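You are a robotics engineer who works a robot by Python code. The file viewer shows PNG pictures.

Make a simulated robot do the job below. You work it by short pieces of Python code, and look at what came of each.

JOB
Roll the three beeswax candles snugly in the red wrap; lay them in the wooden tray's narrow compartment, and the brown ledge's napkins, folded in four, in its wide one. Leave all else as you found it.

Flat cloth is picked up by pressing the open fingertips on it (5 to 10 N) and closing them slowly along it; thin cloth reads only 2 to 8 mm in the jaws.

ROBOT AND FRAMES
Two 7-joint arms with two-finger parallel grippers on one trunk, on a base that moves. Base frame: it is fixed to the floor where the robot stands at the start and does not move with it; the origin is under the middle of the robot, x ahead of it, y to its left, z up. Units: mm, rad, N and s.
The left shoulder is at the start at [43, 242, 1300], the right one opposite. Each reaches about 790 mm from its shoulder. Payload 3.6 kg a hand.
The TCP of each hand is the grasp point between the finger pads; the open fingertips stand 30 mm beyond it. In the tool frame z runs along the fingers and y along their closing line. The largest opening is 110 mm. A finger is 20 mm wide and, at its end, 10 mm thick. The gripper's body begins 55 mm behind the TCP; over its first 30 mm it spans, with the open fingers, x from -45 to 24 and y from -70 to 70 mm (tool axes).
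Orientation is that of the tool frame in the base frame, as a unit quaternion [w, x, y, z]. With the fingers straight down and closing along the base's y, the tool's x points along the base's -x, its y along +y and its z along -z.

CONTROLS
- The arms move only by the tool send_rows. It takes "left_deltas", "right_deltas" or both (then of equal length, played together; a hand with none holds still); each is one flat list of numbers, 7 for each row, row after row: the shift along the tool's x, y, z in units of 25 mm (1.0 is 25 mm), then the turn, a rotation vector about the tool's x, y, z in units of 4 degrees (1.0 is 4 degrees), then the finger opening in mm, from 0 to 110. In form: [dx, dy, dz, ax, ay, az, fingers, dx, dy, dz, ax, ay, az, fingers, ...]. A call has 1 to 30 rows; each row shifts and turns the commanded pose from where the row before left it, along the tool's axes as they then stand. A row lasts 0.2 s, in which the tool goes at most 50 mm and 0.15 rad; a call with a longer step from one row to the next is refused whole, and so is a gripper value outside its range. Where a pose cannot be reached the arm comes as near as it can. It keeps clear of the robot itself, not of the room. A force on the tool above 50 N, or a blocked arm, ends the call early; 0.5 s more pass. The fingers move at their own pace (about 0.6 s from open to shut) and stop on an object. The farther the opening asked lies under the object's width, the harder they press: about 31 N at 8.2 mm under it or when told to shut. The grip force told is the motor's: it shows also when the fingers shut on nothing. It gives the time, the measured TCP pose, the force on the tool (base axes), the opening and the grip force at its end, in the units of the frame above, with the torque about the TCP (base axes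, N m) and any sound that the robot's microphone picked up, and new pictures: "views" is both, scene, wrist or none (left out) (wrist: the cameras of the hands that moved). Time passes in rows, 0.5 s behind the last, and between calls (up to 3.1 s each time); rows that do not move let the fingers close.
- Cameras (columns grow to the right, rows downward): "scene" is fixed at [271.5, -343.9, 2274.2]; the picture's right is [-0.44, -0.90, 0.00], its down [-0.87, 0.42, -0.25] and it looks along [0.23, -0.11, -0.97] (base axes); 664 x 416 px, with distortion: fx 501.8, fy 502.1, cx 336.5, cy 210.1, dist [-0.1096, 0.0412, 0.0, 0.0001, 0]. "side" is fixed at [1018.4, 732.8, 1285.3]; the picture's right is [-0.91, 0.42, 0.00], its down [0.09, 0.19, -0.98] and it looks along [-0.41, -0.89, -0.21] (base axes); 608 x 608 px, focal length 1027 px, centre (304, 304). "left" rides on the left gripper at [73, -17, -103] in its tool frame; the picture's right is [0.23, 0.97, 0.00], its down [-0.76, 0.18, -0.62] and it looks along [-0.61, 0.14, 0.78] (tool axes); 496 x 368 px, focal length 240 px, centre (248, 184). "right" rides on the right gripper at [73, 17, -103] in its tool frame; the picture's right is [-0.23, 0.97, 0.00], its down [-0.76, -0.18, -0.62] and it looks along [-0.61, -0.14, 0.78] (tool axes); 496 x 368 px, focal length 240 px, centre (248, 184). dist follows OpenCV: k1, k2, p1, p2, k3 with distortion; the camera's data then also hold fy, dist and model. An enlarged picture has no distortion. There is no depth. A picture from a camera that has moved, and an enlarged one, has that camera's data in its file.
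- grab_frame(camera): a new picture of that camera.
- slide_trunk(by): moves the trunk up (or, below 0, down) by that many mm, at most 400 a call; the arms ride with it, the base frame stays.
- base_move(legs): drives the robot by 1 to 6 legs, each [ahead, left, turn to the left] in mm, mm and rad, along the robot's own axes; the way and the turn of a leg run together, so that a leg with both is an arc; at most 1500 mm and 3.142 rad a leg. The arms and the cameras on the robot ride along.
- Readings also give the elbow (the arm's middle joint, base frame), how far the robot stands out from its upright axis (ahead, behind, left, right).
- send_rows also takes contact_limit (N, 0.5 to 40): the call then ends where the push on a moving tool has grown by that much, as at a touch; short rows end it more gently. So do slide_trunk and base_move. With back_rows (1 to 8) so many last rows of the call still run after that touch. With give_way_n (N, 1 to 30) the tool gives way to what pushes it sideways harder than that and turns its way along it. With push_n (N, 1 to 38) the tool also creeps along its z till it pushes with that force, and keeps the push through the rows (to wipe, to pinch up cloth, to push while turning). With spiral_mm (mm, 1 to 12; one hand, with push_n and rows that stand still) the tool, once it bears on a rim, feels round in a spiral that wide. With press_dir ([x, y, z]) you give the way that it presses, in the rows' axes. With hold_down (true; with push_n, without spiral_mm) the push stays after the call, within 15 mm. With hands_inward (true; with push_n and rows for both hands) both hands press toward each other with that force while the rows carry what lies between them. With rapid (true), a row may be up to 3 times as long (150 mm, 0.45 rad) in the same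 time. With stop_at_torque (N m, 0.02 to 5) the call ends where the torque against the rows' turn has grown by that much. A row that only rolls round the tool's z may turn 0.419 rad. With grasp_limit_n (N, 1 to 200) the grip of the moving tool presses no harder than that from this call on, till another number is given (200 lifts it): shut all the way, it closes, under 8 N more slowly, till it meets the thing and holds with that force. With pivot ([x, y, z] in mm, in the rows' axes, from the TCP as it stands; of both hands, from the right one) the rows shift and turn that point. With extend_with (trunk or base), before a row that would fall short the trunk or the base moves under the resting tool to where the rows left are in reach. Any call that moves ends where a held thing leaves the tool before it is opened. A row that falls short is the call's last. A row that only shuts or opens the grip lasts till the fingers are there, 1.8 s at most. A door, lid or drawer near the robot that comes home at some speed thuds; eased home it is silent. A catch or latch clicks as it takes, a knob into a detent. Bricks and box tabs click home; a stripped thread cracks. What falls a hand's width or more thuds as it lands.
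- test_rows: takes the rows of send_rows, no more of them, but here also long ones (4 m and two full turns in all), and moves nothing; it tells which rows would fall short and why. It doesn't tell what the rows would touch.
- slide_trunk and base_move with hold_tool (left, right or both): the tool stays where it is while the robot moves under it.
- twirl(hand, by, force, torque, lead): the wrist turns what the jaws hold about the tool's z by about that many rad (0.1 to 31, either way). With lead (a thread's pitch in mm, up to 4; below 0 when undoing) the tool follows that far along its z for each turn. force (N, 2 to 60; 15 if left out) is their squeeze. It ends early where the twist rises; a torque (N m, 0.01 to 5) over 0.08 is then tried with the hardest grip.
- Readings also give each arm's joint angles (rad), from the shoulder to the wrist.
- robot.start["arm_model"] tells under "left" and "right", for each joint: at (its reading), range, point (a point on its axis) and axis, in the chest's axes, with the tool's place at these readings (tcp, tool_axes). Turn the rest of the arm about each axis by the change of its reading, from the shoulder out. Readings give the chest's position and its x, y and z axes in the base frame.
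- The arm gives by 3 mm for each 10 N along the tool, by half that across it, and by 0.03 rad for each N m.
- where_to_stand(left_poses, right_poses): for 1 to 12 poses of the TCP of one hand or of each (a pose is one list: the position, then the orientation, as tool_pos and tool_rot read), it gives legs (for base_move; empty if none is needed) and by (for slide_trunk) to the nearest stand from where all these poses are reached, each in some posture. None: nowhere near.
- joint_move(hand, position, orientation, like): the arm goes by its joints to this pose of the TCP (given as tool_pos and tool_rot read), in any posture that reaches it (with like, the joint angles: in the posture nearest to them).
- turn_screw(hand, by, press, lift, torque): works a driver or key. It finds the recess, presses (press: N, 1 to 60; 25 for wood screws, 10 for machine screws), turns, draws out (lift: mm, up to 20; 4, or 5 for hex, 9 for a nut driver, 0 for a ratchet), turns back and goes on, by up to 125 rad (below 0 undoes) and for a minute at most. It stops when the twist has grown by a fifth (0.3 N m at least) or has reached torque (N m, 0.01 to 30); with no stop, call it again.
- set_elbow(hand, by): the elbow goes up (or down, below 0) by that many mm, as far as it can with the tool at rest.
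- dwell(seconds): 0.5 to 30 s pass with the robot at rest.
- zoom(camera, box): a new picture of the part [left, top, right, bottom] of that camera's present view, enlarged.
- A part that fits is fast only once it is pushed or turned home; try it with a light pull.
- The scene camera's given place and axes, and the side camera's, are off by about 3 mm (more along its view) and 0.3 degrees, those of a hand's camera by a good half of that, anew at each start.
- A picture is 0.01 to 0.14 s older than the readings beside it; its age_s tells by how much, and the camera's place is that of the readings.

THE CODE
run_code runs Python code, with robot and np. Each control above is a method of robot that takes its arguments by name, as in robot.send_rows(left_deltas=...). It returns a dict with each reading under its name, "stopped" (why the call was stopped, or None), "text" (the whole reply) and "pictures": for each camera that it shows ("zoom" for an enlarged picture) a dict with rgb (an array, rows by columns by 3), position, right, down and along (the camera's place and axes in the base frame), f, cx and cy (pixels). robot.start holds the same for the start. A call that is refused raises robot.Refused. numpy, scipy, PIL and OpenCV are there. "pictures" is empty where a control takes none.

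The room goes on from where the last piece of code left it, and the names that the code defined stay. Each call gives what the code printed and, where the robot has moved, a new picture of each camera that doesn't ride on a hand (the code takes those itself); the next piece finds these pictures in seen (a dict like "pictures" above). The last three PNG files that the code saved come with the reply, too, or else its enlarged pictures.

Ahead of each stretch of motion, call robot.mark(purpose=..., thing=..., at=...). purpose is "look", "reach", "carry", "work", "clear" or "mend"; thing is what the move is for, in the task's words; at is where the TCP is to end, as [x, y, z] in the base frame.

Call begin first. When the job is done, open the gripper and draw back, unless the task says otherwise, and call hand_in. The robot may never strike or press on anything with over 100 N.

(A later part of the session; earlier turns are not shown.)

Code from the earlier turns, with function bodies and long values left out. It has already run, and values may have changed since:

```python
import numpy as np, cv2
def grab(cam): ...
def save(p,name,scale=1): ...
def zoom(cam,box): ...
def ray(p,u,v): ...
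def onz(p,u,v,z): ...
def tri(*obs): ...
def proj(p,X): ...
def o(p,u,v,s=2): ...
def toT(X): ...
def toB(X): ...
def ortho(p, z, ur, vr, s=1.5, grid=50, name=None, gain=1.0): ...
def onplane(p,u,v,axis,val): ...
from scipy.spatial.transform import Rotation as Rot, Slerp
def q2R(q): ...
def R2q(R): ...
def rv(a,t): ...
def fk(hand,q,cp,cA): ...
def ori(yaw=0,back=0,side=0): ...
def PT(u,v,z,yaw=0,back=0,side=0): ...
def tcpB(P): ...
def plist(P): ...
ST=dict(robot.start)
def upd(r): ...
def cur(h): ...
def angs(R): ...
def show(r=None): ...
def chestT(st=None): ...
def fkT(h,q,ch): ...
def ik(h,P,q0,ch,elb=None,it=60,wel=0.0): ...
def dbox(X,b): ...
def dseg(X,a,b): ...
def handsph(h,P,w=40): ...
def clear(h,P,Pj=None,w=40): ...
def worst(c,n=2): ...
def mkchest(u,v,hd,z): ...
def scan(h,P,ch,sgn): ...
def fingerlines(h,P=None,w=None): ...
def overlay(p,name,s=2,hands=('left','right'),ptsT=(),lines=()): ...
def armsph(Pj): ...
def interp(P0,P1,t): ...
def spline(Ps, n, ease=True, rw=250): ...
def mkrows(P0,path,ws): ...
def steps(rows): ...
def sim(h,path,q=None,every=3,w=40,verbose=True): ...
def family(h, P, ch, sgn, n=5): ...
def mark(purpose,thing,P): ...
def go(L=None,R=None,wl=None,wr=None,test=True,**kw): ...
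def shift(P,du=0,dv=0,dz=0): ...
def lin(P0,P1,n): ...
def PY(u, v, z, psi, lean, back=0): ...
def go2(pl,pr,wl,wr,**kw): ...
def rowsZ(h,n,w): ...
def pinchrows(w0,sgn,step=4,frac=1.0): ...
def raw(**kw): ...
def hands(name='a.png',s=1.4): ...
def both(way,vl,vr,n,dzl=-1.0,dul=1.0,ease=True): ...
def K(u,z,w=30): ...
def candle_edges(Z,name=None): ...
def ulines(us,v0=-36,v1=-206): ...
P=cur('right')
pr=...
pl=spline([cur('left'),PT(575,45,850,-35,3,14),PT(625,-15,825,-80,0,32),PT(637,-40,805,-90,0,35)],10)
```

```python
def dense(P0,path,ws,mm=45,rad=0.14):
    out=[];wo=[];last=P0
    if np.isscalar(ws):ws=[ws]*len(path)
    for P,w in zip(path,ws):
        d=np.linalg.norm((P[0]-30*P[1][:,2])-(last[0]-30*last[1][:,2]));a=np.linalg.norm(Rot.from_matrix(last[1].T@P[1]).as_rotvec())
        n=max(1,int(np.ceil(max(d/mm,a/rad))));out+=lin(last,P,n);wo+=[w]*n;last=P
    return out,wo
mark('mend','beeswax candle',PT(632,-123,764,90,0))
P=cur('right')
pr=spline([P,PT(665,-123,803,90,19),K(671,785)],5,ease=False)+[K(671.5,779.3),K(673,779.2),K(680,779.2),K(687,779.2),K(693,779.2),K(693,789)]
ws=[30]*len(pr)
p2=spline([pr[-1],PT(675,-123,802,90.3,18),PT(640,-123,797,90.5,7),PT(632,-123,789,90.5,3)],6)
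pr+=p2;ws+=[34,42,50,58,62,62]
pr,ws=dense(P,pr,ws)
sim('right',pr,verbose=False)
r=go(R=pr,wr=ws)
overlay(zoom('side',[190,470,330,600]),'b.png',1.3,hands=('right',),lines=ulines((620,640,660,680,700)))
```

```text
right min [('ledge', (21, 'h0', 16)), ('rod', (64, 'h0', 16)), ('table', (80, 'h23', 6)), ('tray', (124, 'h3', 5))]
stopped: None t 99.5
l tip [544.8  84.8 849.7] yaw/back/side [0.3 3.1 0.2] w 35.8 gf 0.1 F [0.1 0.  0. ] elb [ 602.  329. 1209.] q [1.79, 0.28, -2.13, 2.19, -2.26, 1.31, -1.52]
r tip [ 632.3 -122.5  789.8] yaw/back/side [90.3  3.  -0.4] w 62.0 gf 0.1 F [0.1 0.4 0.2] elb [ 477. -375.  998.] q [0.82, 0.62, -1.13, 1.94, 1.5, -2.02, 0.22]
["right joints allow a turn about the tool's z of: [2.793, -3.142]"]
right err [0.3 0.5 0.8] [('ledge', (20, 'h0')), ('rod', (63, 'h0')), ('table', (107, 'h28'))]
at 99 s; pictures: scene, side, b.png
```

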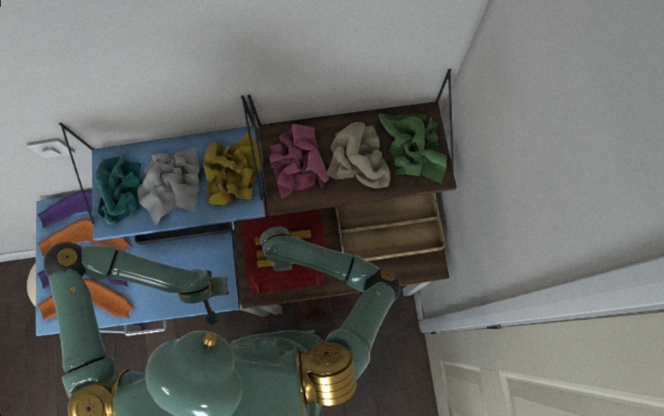

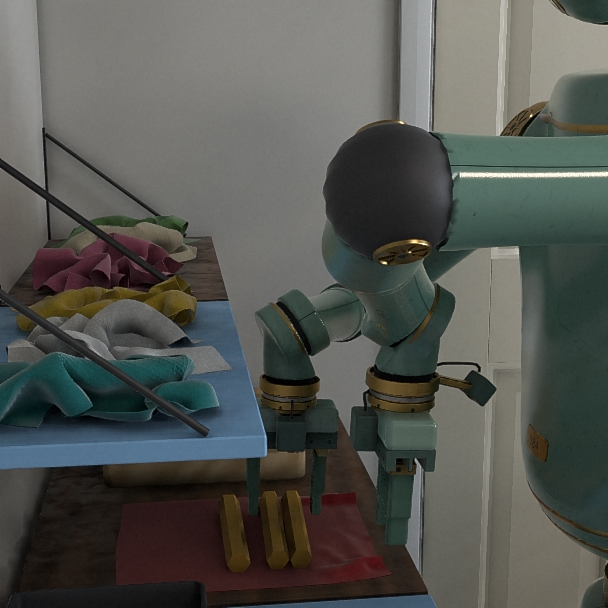

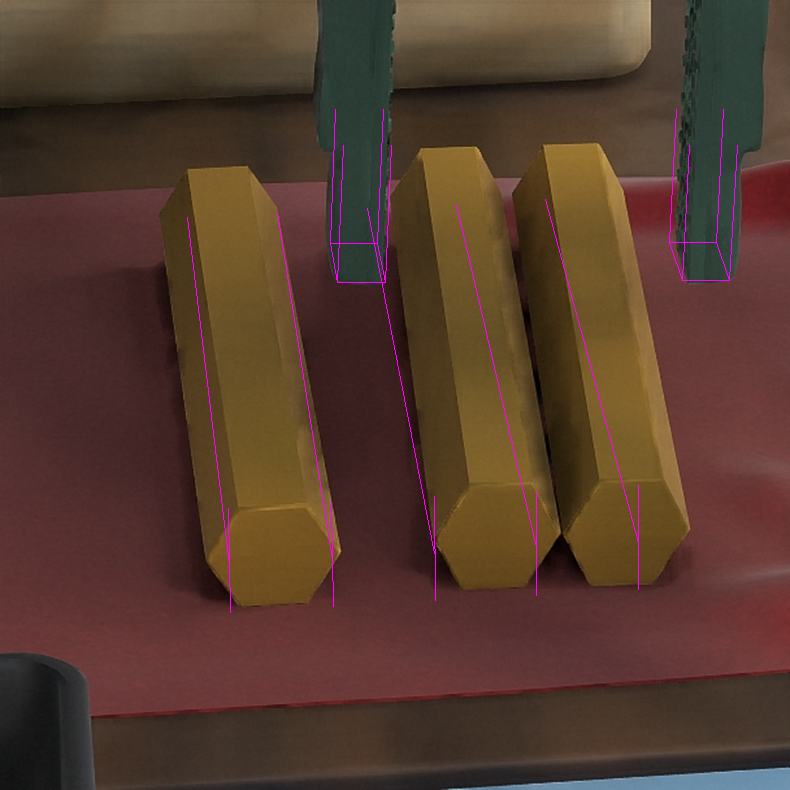

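```python
Y=90.5
def V0(u,z,b=0): return PT(u,-123,z,Y,b)
path=[V0(632,778,1.5),V0(632,767),V0(632,763),V0(634,763),V0(638,763),V0(641,763),V0(644,763),V0(644,763),V0(644,763)]
ws=[62,62,62,58,55,52,52,52,52]
r=go(R=path,wr=ws)
overlay(zoom('side',[190,470,330,600]),'a.png',1.1,hands=(),lines=ulines((620,640,660,680,700)))
path=[V0(645,763),V0(647,763),V0(648,763),V0(648,763),V0(647,777,3),V0(647,791,8)]
ws=[58,63,66,66,66,66]
p2=spline([path[-1],PT(670,-123,801,Y,19),K(678,788)],5,ease=False);path+=p2;ws+=[60,45,30,30,30]
path,ws=dense(cur('right'),path,ws)
sim('right',path,verbose=False)
r=go(R=path,wr=ws)
overlay(zoom('side',[190,470,330,600]),'b.png',1.3,hands=('right',),lines=ulines((620,640,660,680,700,720)))
```

```text
stopped: None t 101.9
l tip [544.8  84.8 849.6] yaw/back/side [0.3 2.9 0.2] w 35.8 gf 0.1 F [0. 0. 0.] elb [ 602.  329. 1209.] q [1.79, 0.28, -2.13, 2.19, -2.26, 1.31, -1.52]
r tip [ 644.1 -123.3  762.6] yaw/back/side [90.8 -0.   0.4] w 51.0 gf 0.3 F [-0.4  0.4  0.3] elb [ 480. -360.  991.] q [0.82, 0.56, -1.13, 1.79, 1.49, -1.98, 0.11]
["right joints allow a turn about the tool's z of: [3.316, -3.142]"]
right err [ 0.1 -0.3 -0.4] [('ledge', (14, 'h0')), ('rod', (54, 'h0')), ('table', (82, 'h27'))]
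right min [('ledge', (11, 'h0', 2)), ('rod', (51, 'h0', 2)), ('table', (82, 'h27', 0)), ('tray', (124, 'h3', 0))]
stopped: None t 104.6
l tip [544.9  84.8 849.7] yaw/back/side [0.3 2.9 0.2] w 35.8 gf 0.0 F [0.1 0.  0. ] elb [ 602.  329. 1209.] q [1.79, 0.28, -2.13, 2.19, -2.26, 1.31, -1.52]
r tip [ 699.2 -123.7  800.3] yaw/back/side [89.7 29.9  0.2] w 38.0 gf 0.0 F [-0.1  0.3 -0.1] elb [ 455. -379.  984.] q [0.73, 0.63, -1.13, 2.01, 0.86, -1.75, 0.14]
["right joints allow a turn about the tool's z of: [3.142, -4.014]"]
right err [-0.5 -0.7 -0.2] [('ledge', (56, 'h0')), ('table', (89, 'h23')), ('rod', (99, 'h0'))]
at 105 s; pictures: scene, side, a.png, b.png
```

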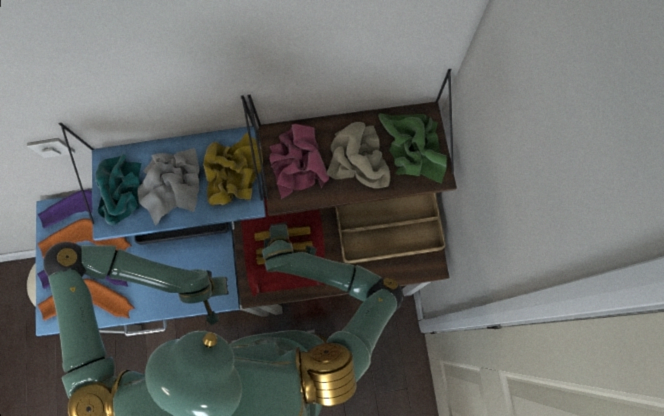

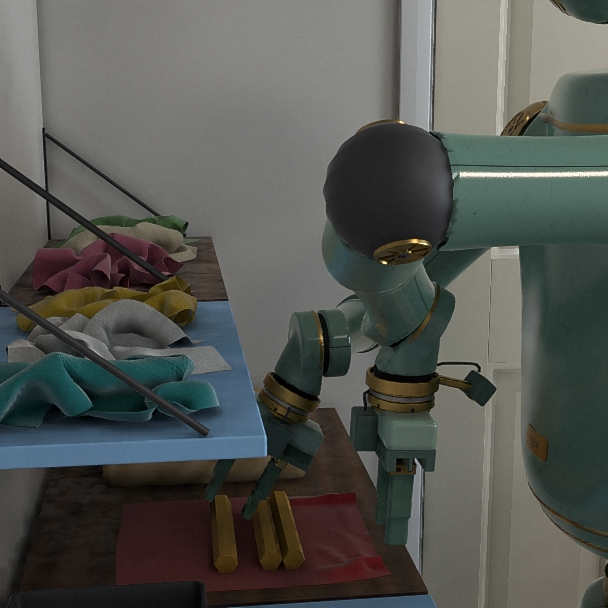

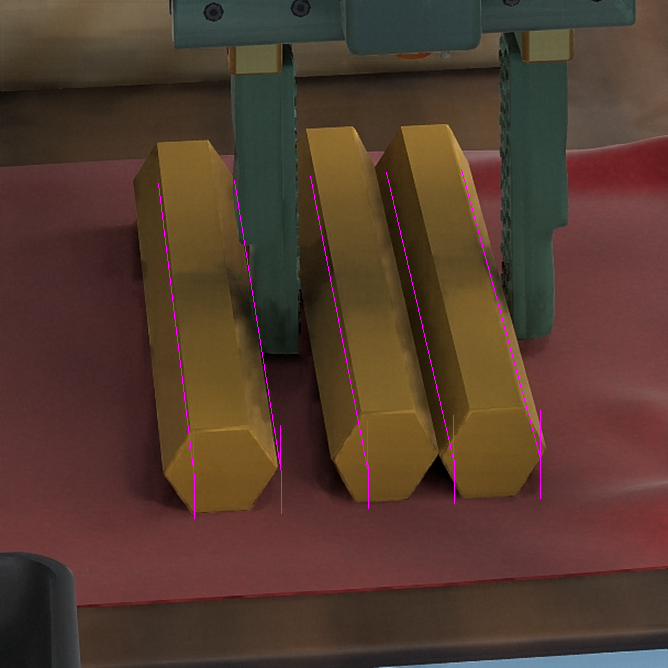

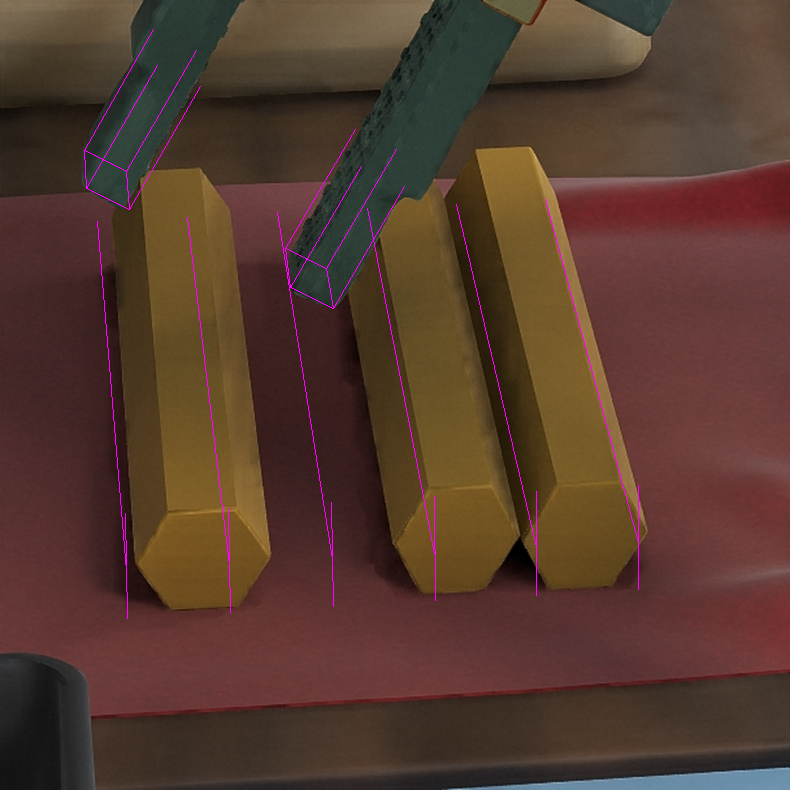

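```python
def KY(u,z,w=30): return PT(u+(w/2+10)*.866,-124.5,z+(w/2+10)*.5,90.3,30)
r=go(R=[KY(676,782),KY(677,773),KY(681,765),KY(682.5,762)],wr=30)
P=cur('right')
r=go(R=[shift(P,0.3,0,-1),shift(P,.6,0,-2.2),shift(P,.6,0,-2.6),shift(P,.6,0,-2.6)],wr=[26,0,0,0])
P=cur('right')
Bq=PT(643,-124,798,90.7,4)
path=spline([P,PT(700,-124,790,90.3,29),PT(678,-124,807,90.5,20),PT(650,-124,808,90.7,8),PT(643.5,-124,803,90.7,5),Bq],11)
sim('right',path,verbose=False)
if ST['right_grip_width']>20:
    r=go(R=path,wr=0)
overlay(zoom('side',[220,470,330,580]),'a.png',1.5,hands=())
save(zoom('side',[258,525,306,573]),'b.png',1.5)
```

```text
stopped: None t 105.9
l tip [544.8  84.8 849.7] yaw/back/side [0.3 2.9 0.2] w 35.8 gf 0.0 F [0.1 0.1 0. ] elb [ 602.  329. 1209.] q [1.79, 0.28, -2.13, 2.19, -2.26, 1.31, -1.52]
r tip [ 703.9 -124.4  775.3] yaw/back/side [90.4 29.9 -0.2] w 30.0 gf 0.0 F [-0.4  0.5  0.2] elb [ 451. -376.  980.] q [0.71, 0.62, -1.16, 1.93, 0.79, -1.64, 0.08]
["right joints allow a turn about the tool's z of: [3.142, -3.84]"]
right err [-0.3  0.1  0.8] [('ledge', (64, 'h0')), ('table', (64, 'h23')), ('rod', (106, 'h0'))]
stopped: None t 106.9
l tip [544.7  85.  849.6] yaw/back/side [0.3 2.9 0.2] w 35.8 gf 0.1 F [0.1 0.1 0. ] elb [ 602.  329. 1209.] q [1.79, 0.28, -2.13, 2.19, -2.26, 1.31, -1.52]
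r tip [ 705.3 -124.1  773.6] yaw/back/side [90.5 30.  -0.3] w 22.0 gf 11.6 F [0.2 0.6 2.4] elb [ 452. -376.  980.] q [0.71, 0.62, -1.16, 1.92, 0.78, -1.63, 0.08]
["right joints allow a turn about the tool's z of: [3.142, -3.84]"]
right err [0.8 0.4 0.9] [('table', (62, 'h25')), ('ledge', (64, 'h0')), ('rod', (106, 'h0'))]
right min [('ledge', (12, 'h0', 10)), ('rod', (54, 'h0', 10)), ('table', (71, 'h23', 0)), ('tray', (116, 'h3', 0))]
stopped: None t 109.6
l tip [544.8  85.  849.6] yaw/back/side [0.3 2.9 0.1] w 35.8 gf 0.0 F [-0.   0.1  0.1] elb [ 602.  329. 1209.] q [1.79, 0.28, -2.13, 2.19, -2.26, 1.31, -1.52]
r tip [ 642.4 -123.5  797.4] yaw/back/side [90.5  3.9 -0. ] w 22.0 gf 11.8 F [ 0.   0.5 -0.5] elb [ 479. -372.  999.] q [0.83, 0.6, -1.11, 1.93, 1.51, -2.05, 0.22]
["right joints allow a turn about the tool's z of: [2.793, -3.142]"]
right err [-0.6  0.5 -0.6] [('ledge', (12, 'h0')), ('rod', (55, 'h0')), ('table', (114, 'h28'))]
at 110 s; pictures: scene, side, a.png, b.png
```

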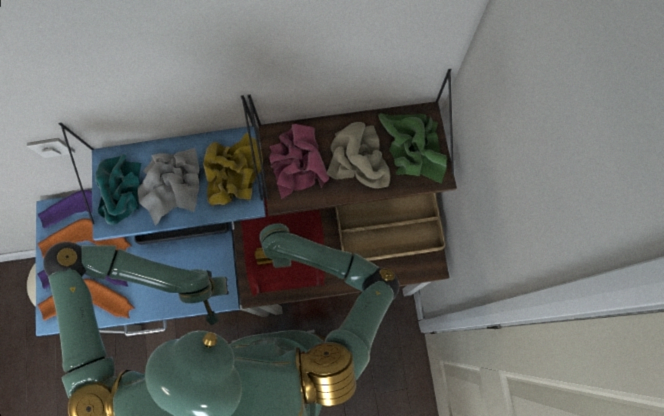

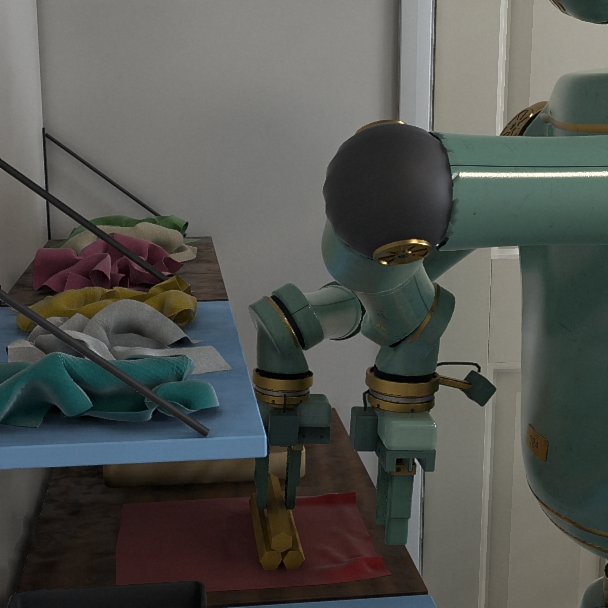

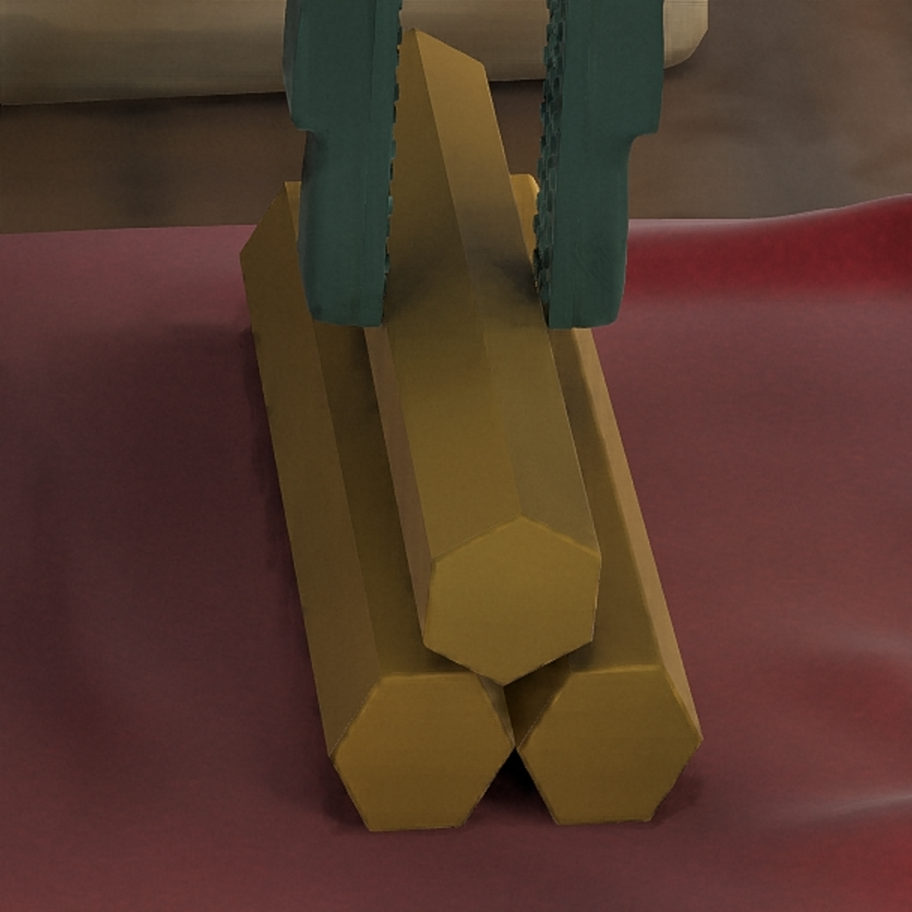

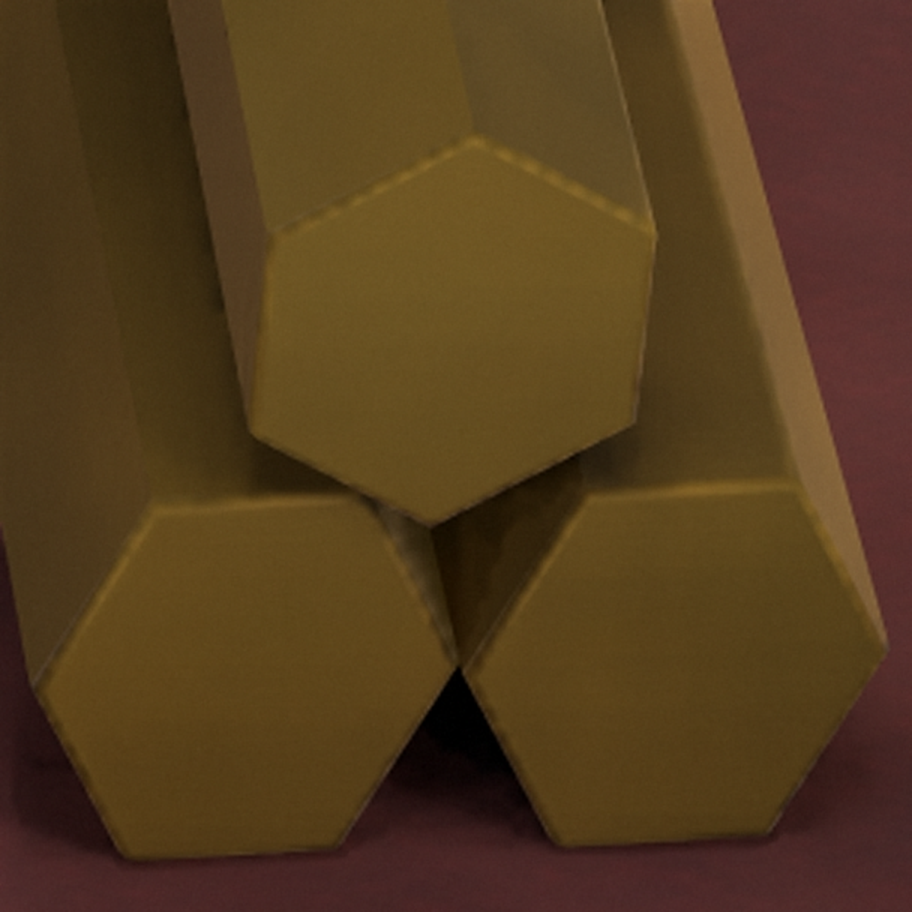

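```python
r=go(R=[PT(641.5,-124.5,796.5,91.2,3,-0.5),PT(641.5,-124.5,795,91.2,3,-0.5)],wr=0)
overlay(zoom('side',[220,470,330,580]),'a.png',1.2,hands=())
save(zoom('side',[258,525,306,573]),'b.png',1.5)
```

```text
stopped: None t 110.3
l tip [544.9  84.9 849.6] yaw/back/side [0.3 2.9 0.1] w 35.8 gf 0.0 F [0.1 0.  0.1] elb [ 602.  329. 1209.] q [1.79, 0.28, -2.13, 2.19, -2.26, 1.31, -1.52]
r tip [ 642.  -124.9  794.7] yaw/back/side [91.2  3.1 -0.2] w 22.0 gf 11.6 F [-0.1  0.7 -0.5] elb [ 479. -373.  999.] q [0.83, 0.61, -1.1, 1.92, 1.52, -2.04, 0.19]
["right joints allow a turn about the tool's z of: [2.793, -3.142]"]
right err [ 0.5 -0.4 -0.3] [('ledge', (10, 'h0')), ('rod', (53, 'h0')), ('table', (112, 'h28'))]
at 110 s; pictures: scene, side, a.png, b.png
```

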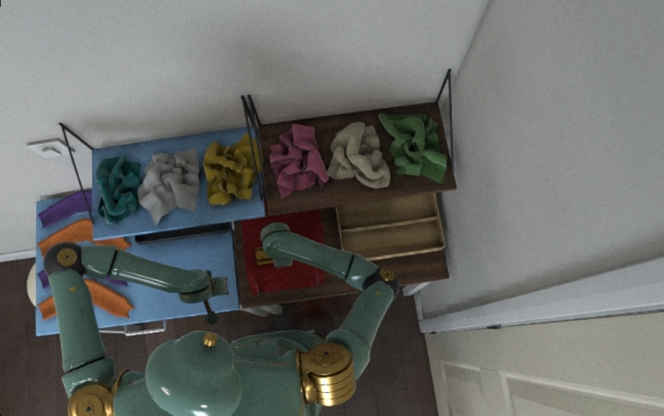

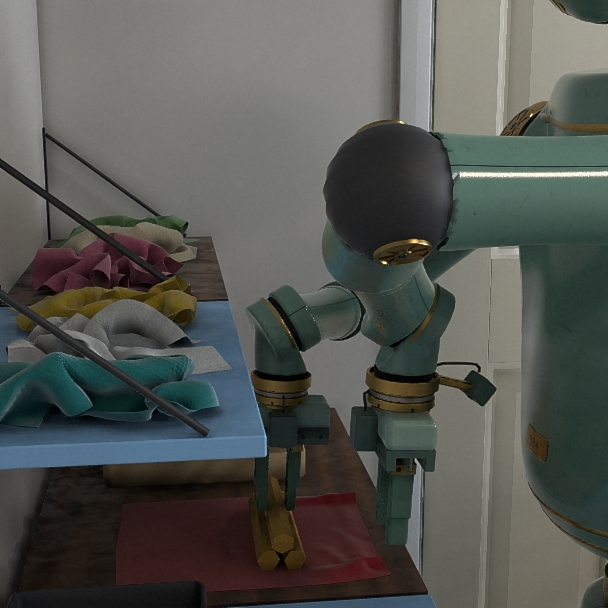

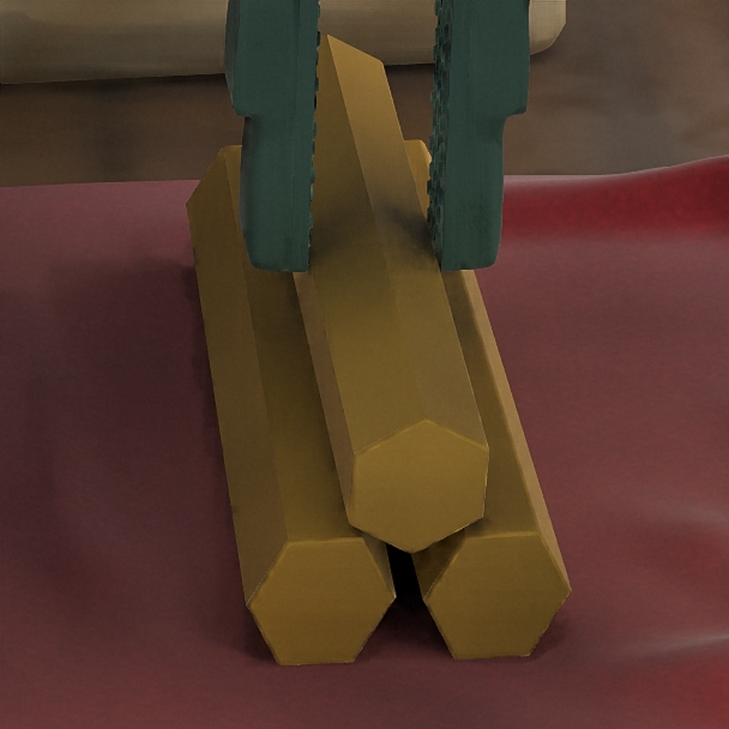

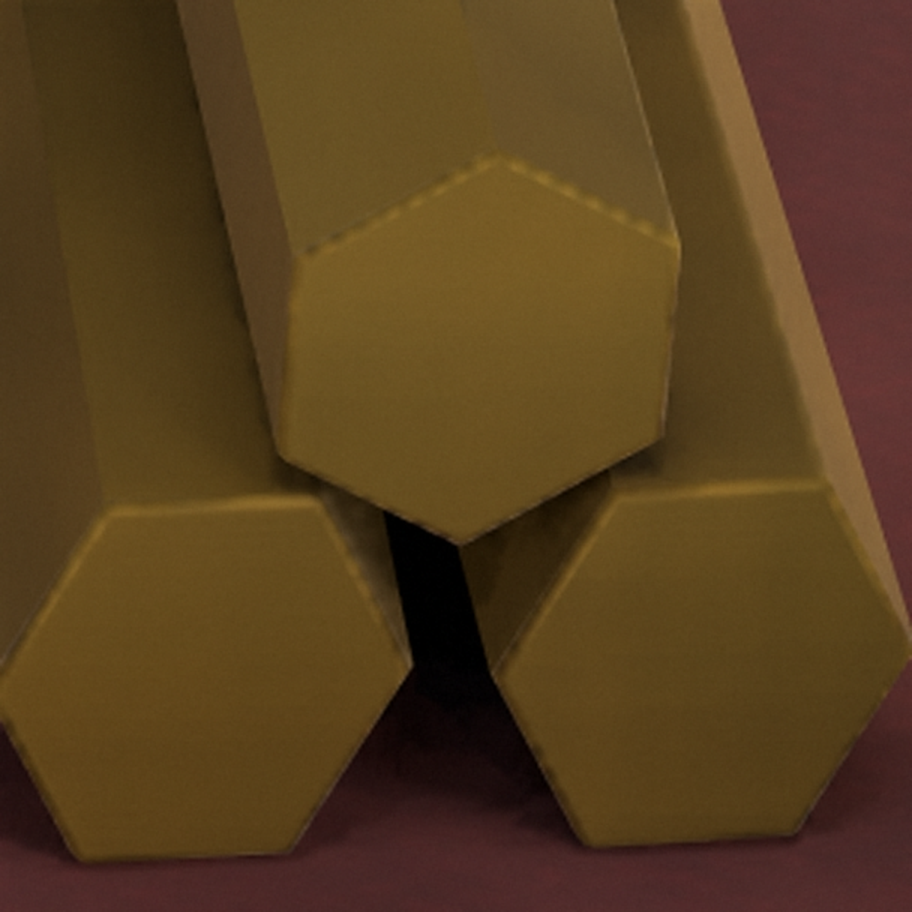

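```python
for sd,yw in((22,-90),(15,-90),(38,90)):
    pl=spline([cur('left'),PT(570,55,850,yw*.4,3,sd*.4),PT(620,-5,820,yw*.9,6,sd),PT(639,-38,796,yw,4,sd),PT(641.5,-42,785,yw,2,sd)],16)
    print(sd,yw);sim('left',pl,every=5)
    rows=mkrows(cur('left'),pl+[PT(641.5,-42,766,yw,0,sd)],66);print(steps(rows),robot.test_rows(left_deltas=rows)['text'])
```

```text
22 -90
0 [547.  83. 850.] e0 elb [ 602.  330. 1211.] [1.79, 0.28, -2.14, 2.19, -2.26, 1.28, -1.57] [('ledge', (105, 'a14')), ('rod', (150, 'a10'))]
5 [567.  59. 850.] e0 elb [ 601.  329. 1223.] [1.84, 0.27, -2.18, 2.14, -2.19, 1.07, -2.03] [('ledge', (85, 'h0')), ('rod', (154, 'a11'))]
10 [603.  17. 833.] e0 elb [ 604.  312. 1219.] [1.83, 0.21, -2.26, 2.0, -2.25, 0.76, -2.5] [('ledge', (59, 'h0')), ('bin', (136, 'h25'))]
15 [642. -42. 785.] e103 elb [ 585.  161. 1254.] [1.97, -0.3, -2.56, 1.61, -1.36, 0.01, -2.97] [('ledge', (18, 'h0')), ('bin', (75, 'h25'))]
left min [('ledge', (18, 'h0', 15)), ('bin', (75, 'h25', 15)), ('table', (97, 'h27', 15)), ('rod', (116, 'a17', 15))]
(np.float64(22.2), np.float64(0.134)) left hand would fall short: row 17 (row 17: joint 3, 7 at its end (1 is at the shoulder); short by 14.0 mm and 0.035 rad; another posture of the arm reaches the last pose; with extend_with the robot looks for a place from which the rows are in reach)
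15 -90
0 [547.  83. 850.] e0 elb [ 602.  329. 1211.] [1.79, 0.28, -2.14, 2.19, -2.25, 1.29, -1.57] [('ledge', (104, 'a14')), ('rod', (150, 'a10'))]
5 [567.  59. 850.] e0 elb [ 603.  318. 1226.] [1.84, 0.24, -2.18, 2.12, -2.16, 1.11, -2.05] [('ledge', (85, 'h0')), ('rod', (158, 'a11'))]
10 [603.  17. 833.] e0 elb [ 606.  289. 1226.] [1.85, 0.14, -2.25, 1.96, -2.15, 0.86, -2.59] [('ledge', (57, 'h0')), ('bin', (140, 'h23'))]
15 [642. -42. 785.] e484 elb [ 533.  152. 1367.] [2.4, -0.33, -2.56, 1.69, -0.37, -0.62, -3.0] [('ledge', (13, 'h0')), ('bin', (85, 'h25'))]
left min [('ledge', (13, 'h0', 15)), ('bin', (85, 'h25', 15)), ('table', (100, 'h27', 15)), ('rod', (110, 'h0', 15))]
(np.float64(22.2), np.float64(0.132)) left hand would fall short: row 16, 17 (row 16: joint 7 at its end (1 is at the shoulder); short by 15.0 mm and 0.035 rad; another posture of the arm reaches the last pose; with extend_with the robot looks for a place from which the rows are in reach)
38 90
0 [547.  83. 850.] e0 elb [ 600.  337. 1204.] [1.77, 0.3, -2.12, 2.19, -2.26, 1.3, -1.48] [('ledge', (102, 'a14')), ('rod', (146, 'a10'))]
5 [567.  58. 850.] e0 elb [ 584.  383. 1160.] [1.61, 0.46, -1.97, 2.16, -2.34, 1.22, -1.09] [('ledge', (82, 'h0')), ('rod', (127, 'a11'))]
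10 [602.  18. 834.] e0 elb [ 547.  414. 1084.] [1.29, 0.58, -1.72, 2.02, -2.35, 0.98, -0.67] [('ledge', (49, 'h0')), ('rod', (120, 'a12'))]
15 [642. -42. 785.] e0 elb [ 543.  359. 1031.] [1.11, 0.39, -1.6, 1.65, -2.2, 0.84, -0.54] [('ledge', (40, 'h0')), ('bin', (54, 'h7'))]
left min [('ledge', (38, 'h0', 14)), ('bin', (54, 'h7', 15)), ('table', (77, 'h5', 15)), ('rod', (120, 'a12', 8))]
(np.float64(23.0), np.float64(0.146)) every row is in reach
at 110 s; pictures: scene, side
```

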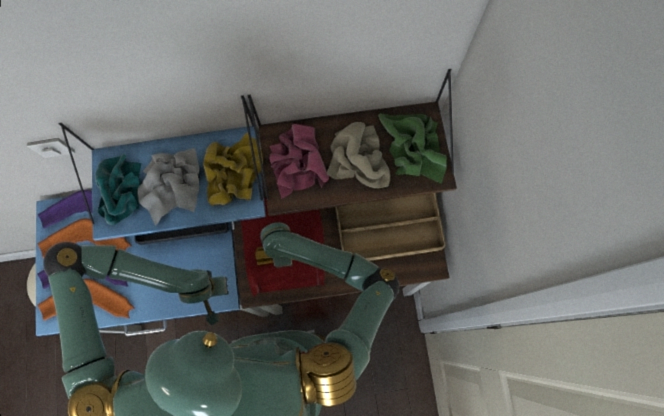

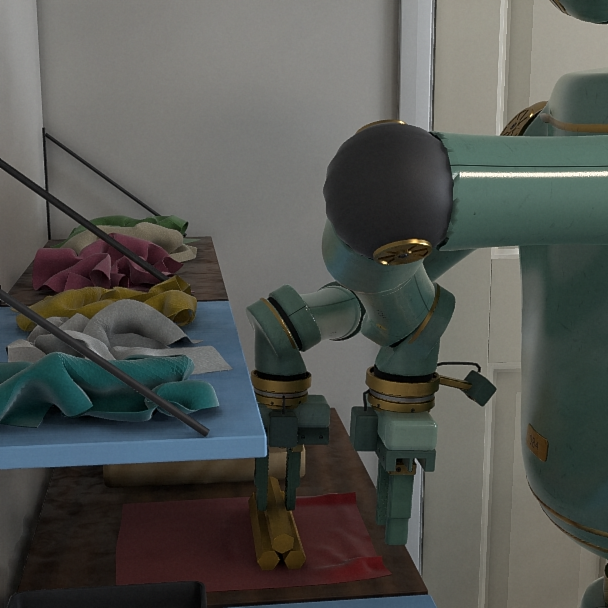

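```python
sd,yw=38,90
pl=spline([cur('left'),PT(570,55,850,yw*.4,3,sd*.4),PT(620,-5,820,yw*.9,6,sd),PT(639,-32,796,yw,4,sd),PT(641.5,-40,783,yw,1,sd)],18)
P=cur('right');pr=[shift(P,0,0,2)]*len(pl)
mark('mend','beeswax candles',PT(641.5,-43,768,yw,0,sd))
r=go2(pl,pr,list(np.linspace(40,70,9))+[70]*9,0)
Lq=grab('left');overlay(Lq,'a.png',2,hands=('left',),ptsT=[[643,-36,770],[617,-36,770],[669,-36,770]])
overlay(zoom('side',[220,470,330,580]),'b.png',1.2,hands=('left',))
```

```text
stopped: None t 114.4
l tip [641.1 -40.  783.3] yaw/back/side [89.9  1.2 38.2] w 69.8 gf 0.0 F [0. 0. 0.] elb [ 541.  359. 1029.] q [1.1, 0.39, -1.59, 1.64, -2.16, 0.85, -0.59]
r tip [ 641.9 -124.7  796.7] yaw/back/side [91.3  3.2 -0.3] w 22.0 gf 12.0 F [-0.   0.4 -0.3] elb [ 479. -373. 1000.] q [0.83, 0.61, -1.1, 1.92, 1.53, -2.05, 0.19]
["left joints allow a turn about the tool's z of: [4.189, -4.189]", "right joints allow a turn about the tool's z of: [2.793, -3.142]"]
left err [-0.4 -0.   0.3] [('ledge', (40, 'h0')), ('bin', (51, 'h7')), ('table', (75, 'h5'))]
right err [-0.1  0.2  0. ] [('ledge', (10, 'h0')), ('rod', (53, 'h0')), ('table', (114, 'h28'))]
at 114 s; pictures: scene, side, a.png, b.png
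```

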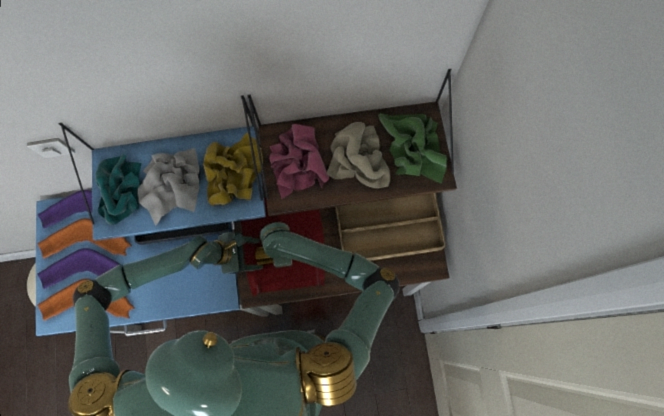

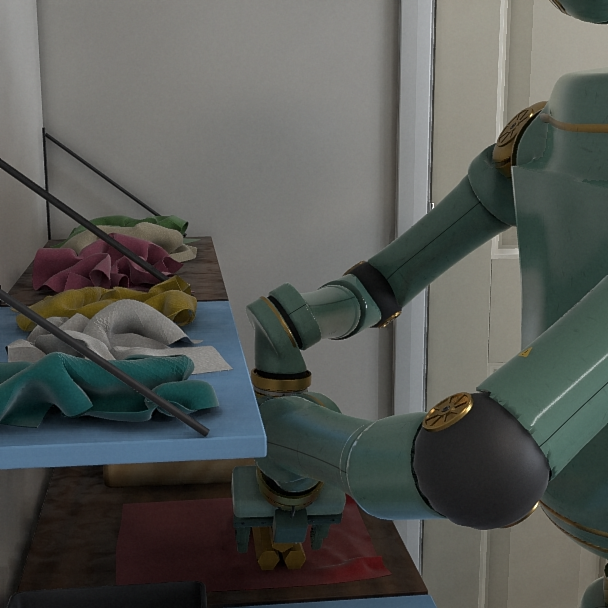

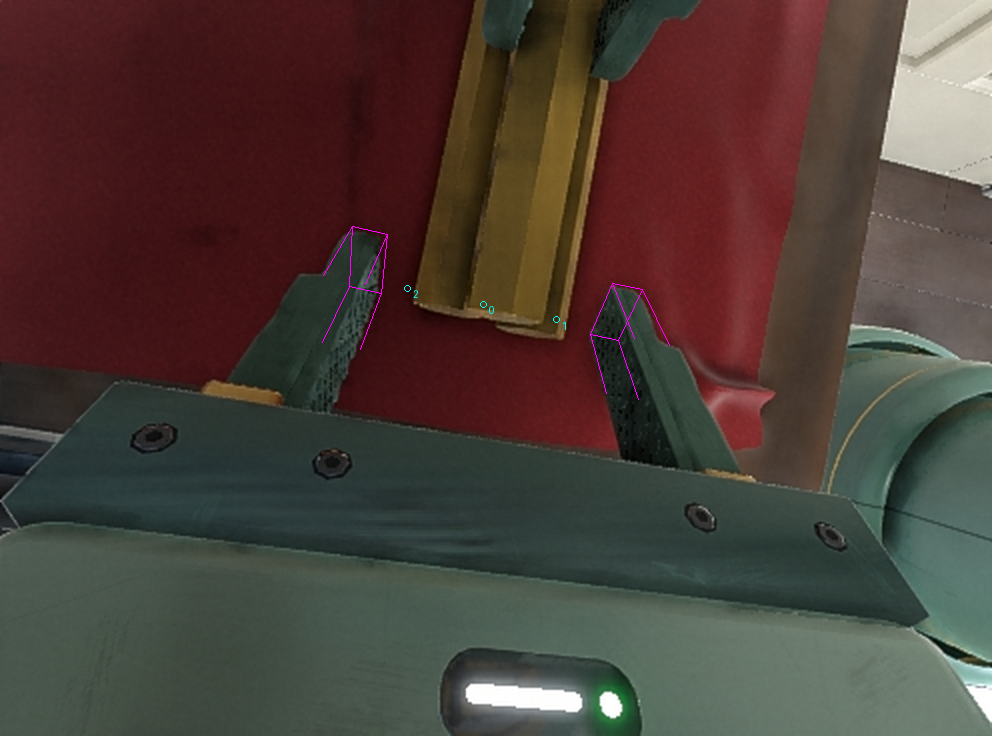

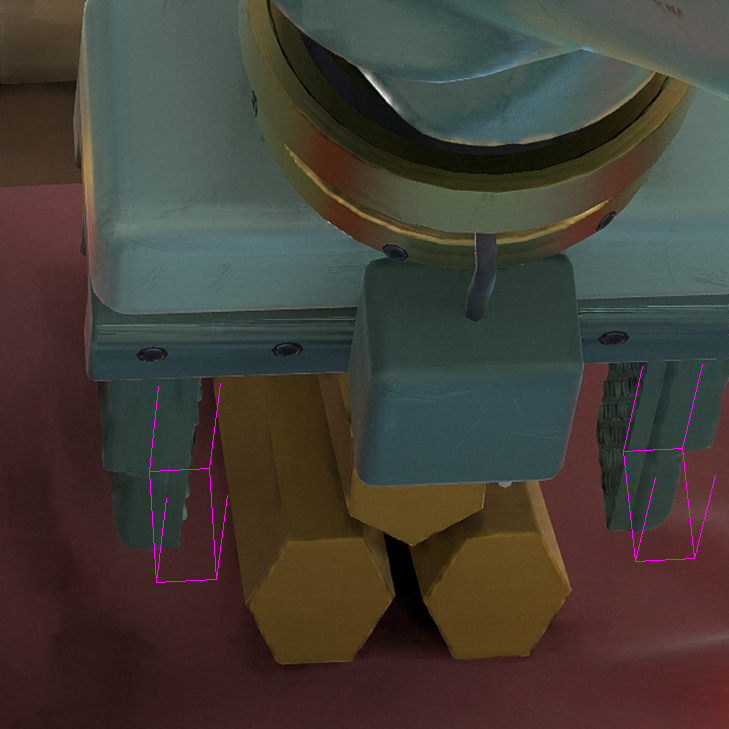

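```python
G=PT(639.7,-46,768,90.5,0,38)
r=go(L=lin(cur('left'),G,3)+[G]*5,wl=[70,66,62,58,55,52,52,52])
overlay(zoom('side',[240,500,320,580]),'a.png',1.2,hands=())
save(grab('left'),'b.png',2)
```

```text
stopped: None t 116.7
l tip [639.6 -46.5 768.1] yaw/back/side [90.7 -0.3 38. ] w 51.8 gf 0.1 F [-0.2 -0.1  0. ] elb [ 540.  349. 1022.] q [1.08, 0.35, -1.6, 1.57, -2.12, 0.84, -0.64]
r tip [ 641.8 -124.9  796.5] yaw/back/side [91.3  3.2 -0.3] w 22.0 gf 11.6 F [-0.1  0.2 -0.6] elb [ 479. -373. 1000.] q [0.83, 0.61, -1.1, 1.92, 1.53, -2.05, 0.19]
["left joints allow a turn about the tool's z of: [2.618, -4.363]"]
left err [-0.1 -0.5  0.1] [('bin', (41, 'h7')), ('ledge', (50, 'h0')), ('table', (60, 'h5'))]
at 117 s; pictures: scene, side, a.png, b.png
```

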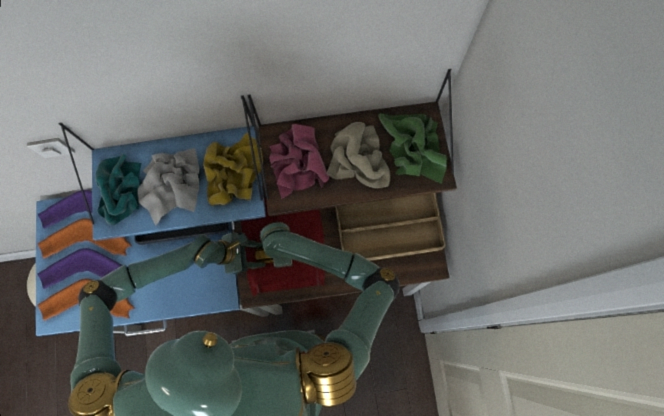

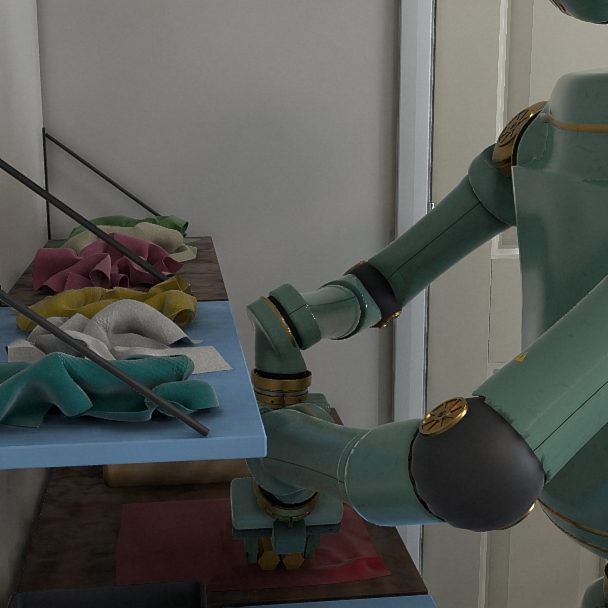

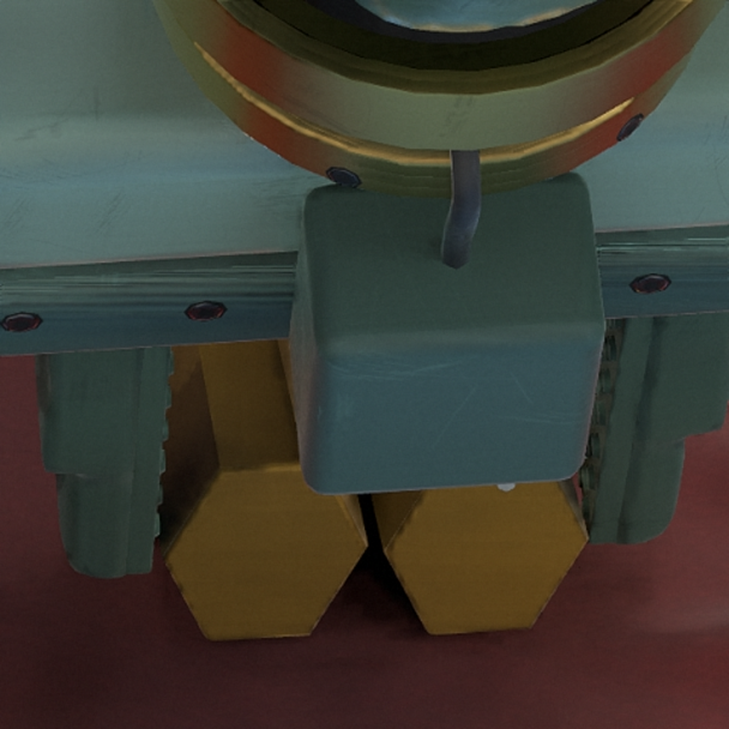

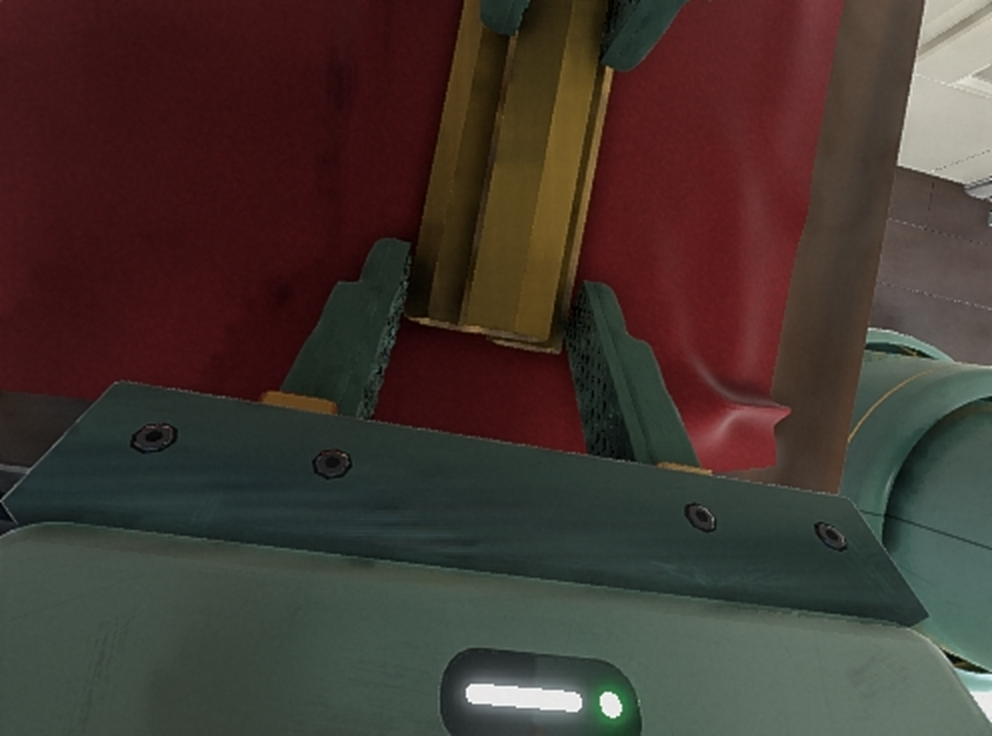

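```python
P=cur('right')
G=(P[0]+np.array([0,0,-1.0]),rv([1,0,0],np.radians(0.4))@P[1])
r=go(R=[G,G,G,G],wr=[0,0,26,32])
overlay(zoom('side',[240,500,320,580]),'a.png',1.0,hands=())
hands('b.png')
```

```text
stopped: None t 117.8
l tip [639.6 -46.5 768.1] yaw/back/side [90.7 -0.3 38. ] w 51.8 gf 0.1 F [-0.1 -0.1  0.1] elb [ 540.  349. 1022.] q [1.08, 0.35, -1.6, 1.57, -2.12, 0.84, -0.64]
r tip [ 642.2 -124.8  795.7] yaw/back/side [91.2  3.1 -0.8] w 32.5 gf 0.0 F [0.  0.2 0.1] elb [ 478. -373.  999.] q [0.83, 0.61, -1.1, 1.92, 1.52, -2.04, 0.18]
["right joints allow a turn about the tool's z of: [2.793, -3.142]"]
right err [0.4 0.2 0.2] [('ledge', (10, 'h0')), ('rod', (52, 'h0')), ('table', (113, 'h28'))]
at 118 s; pictures: scene, side, a.png, b.png
```

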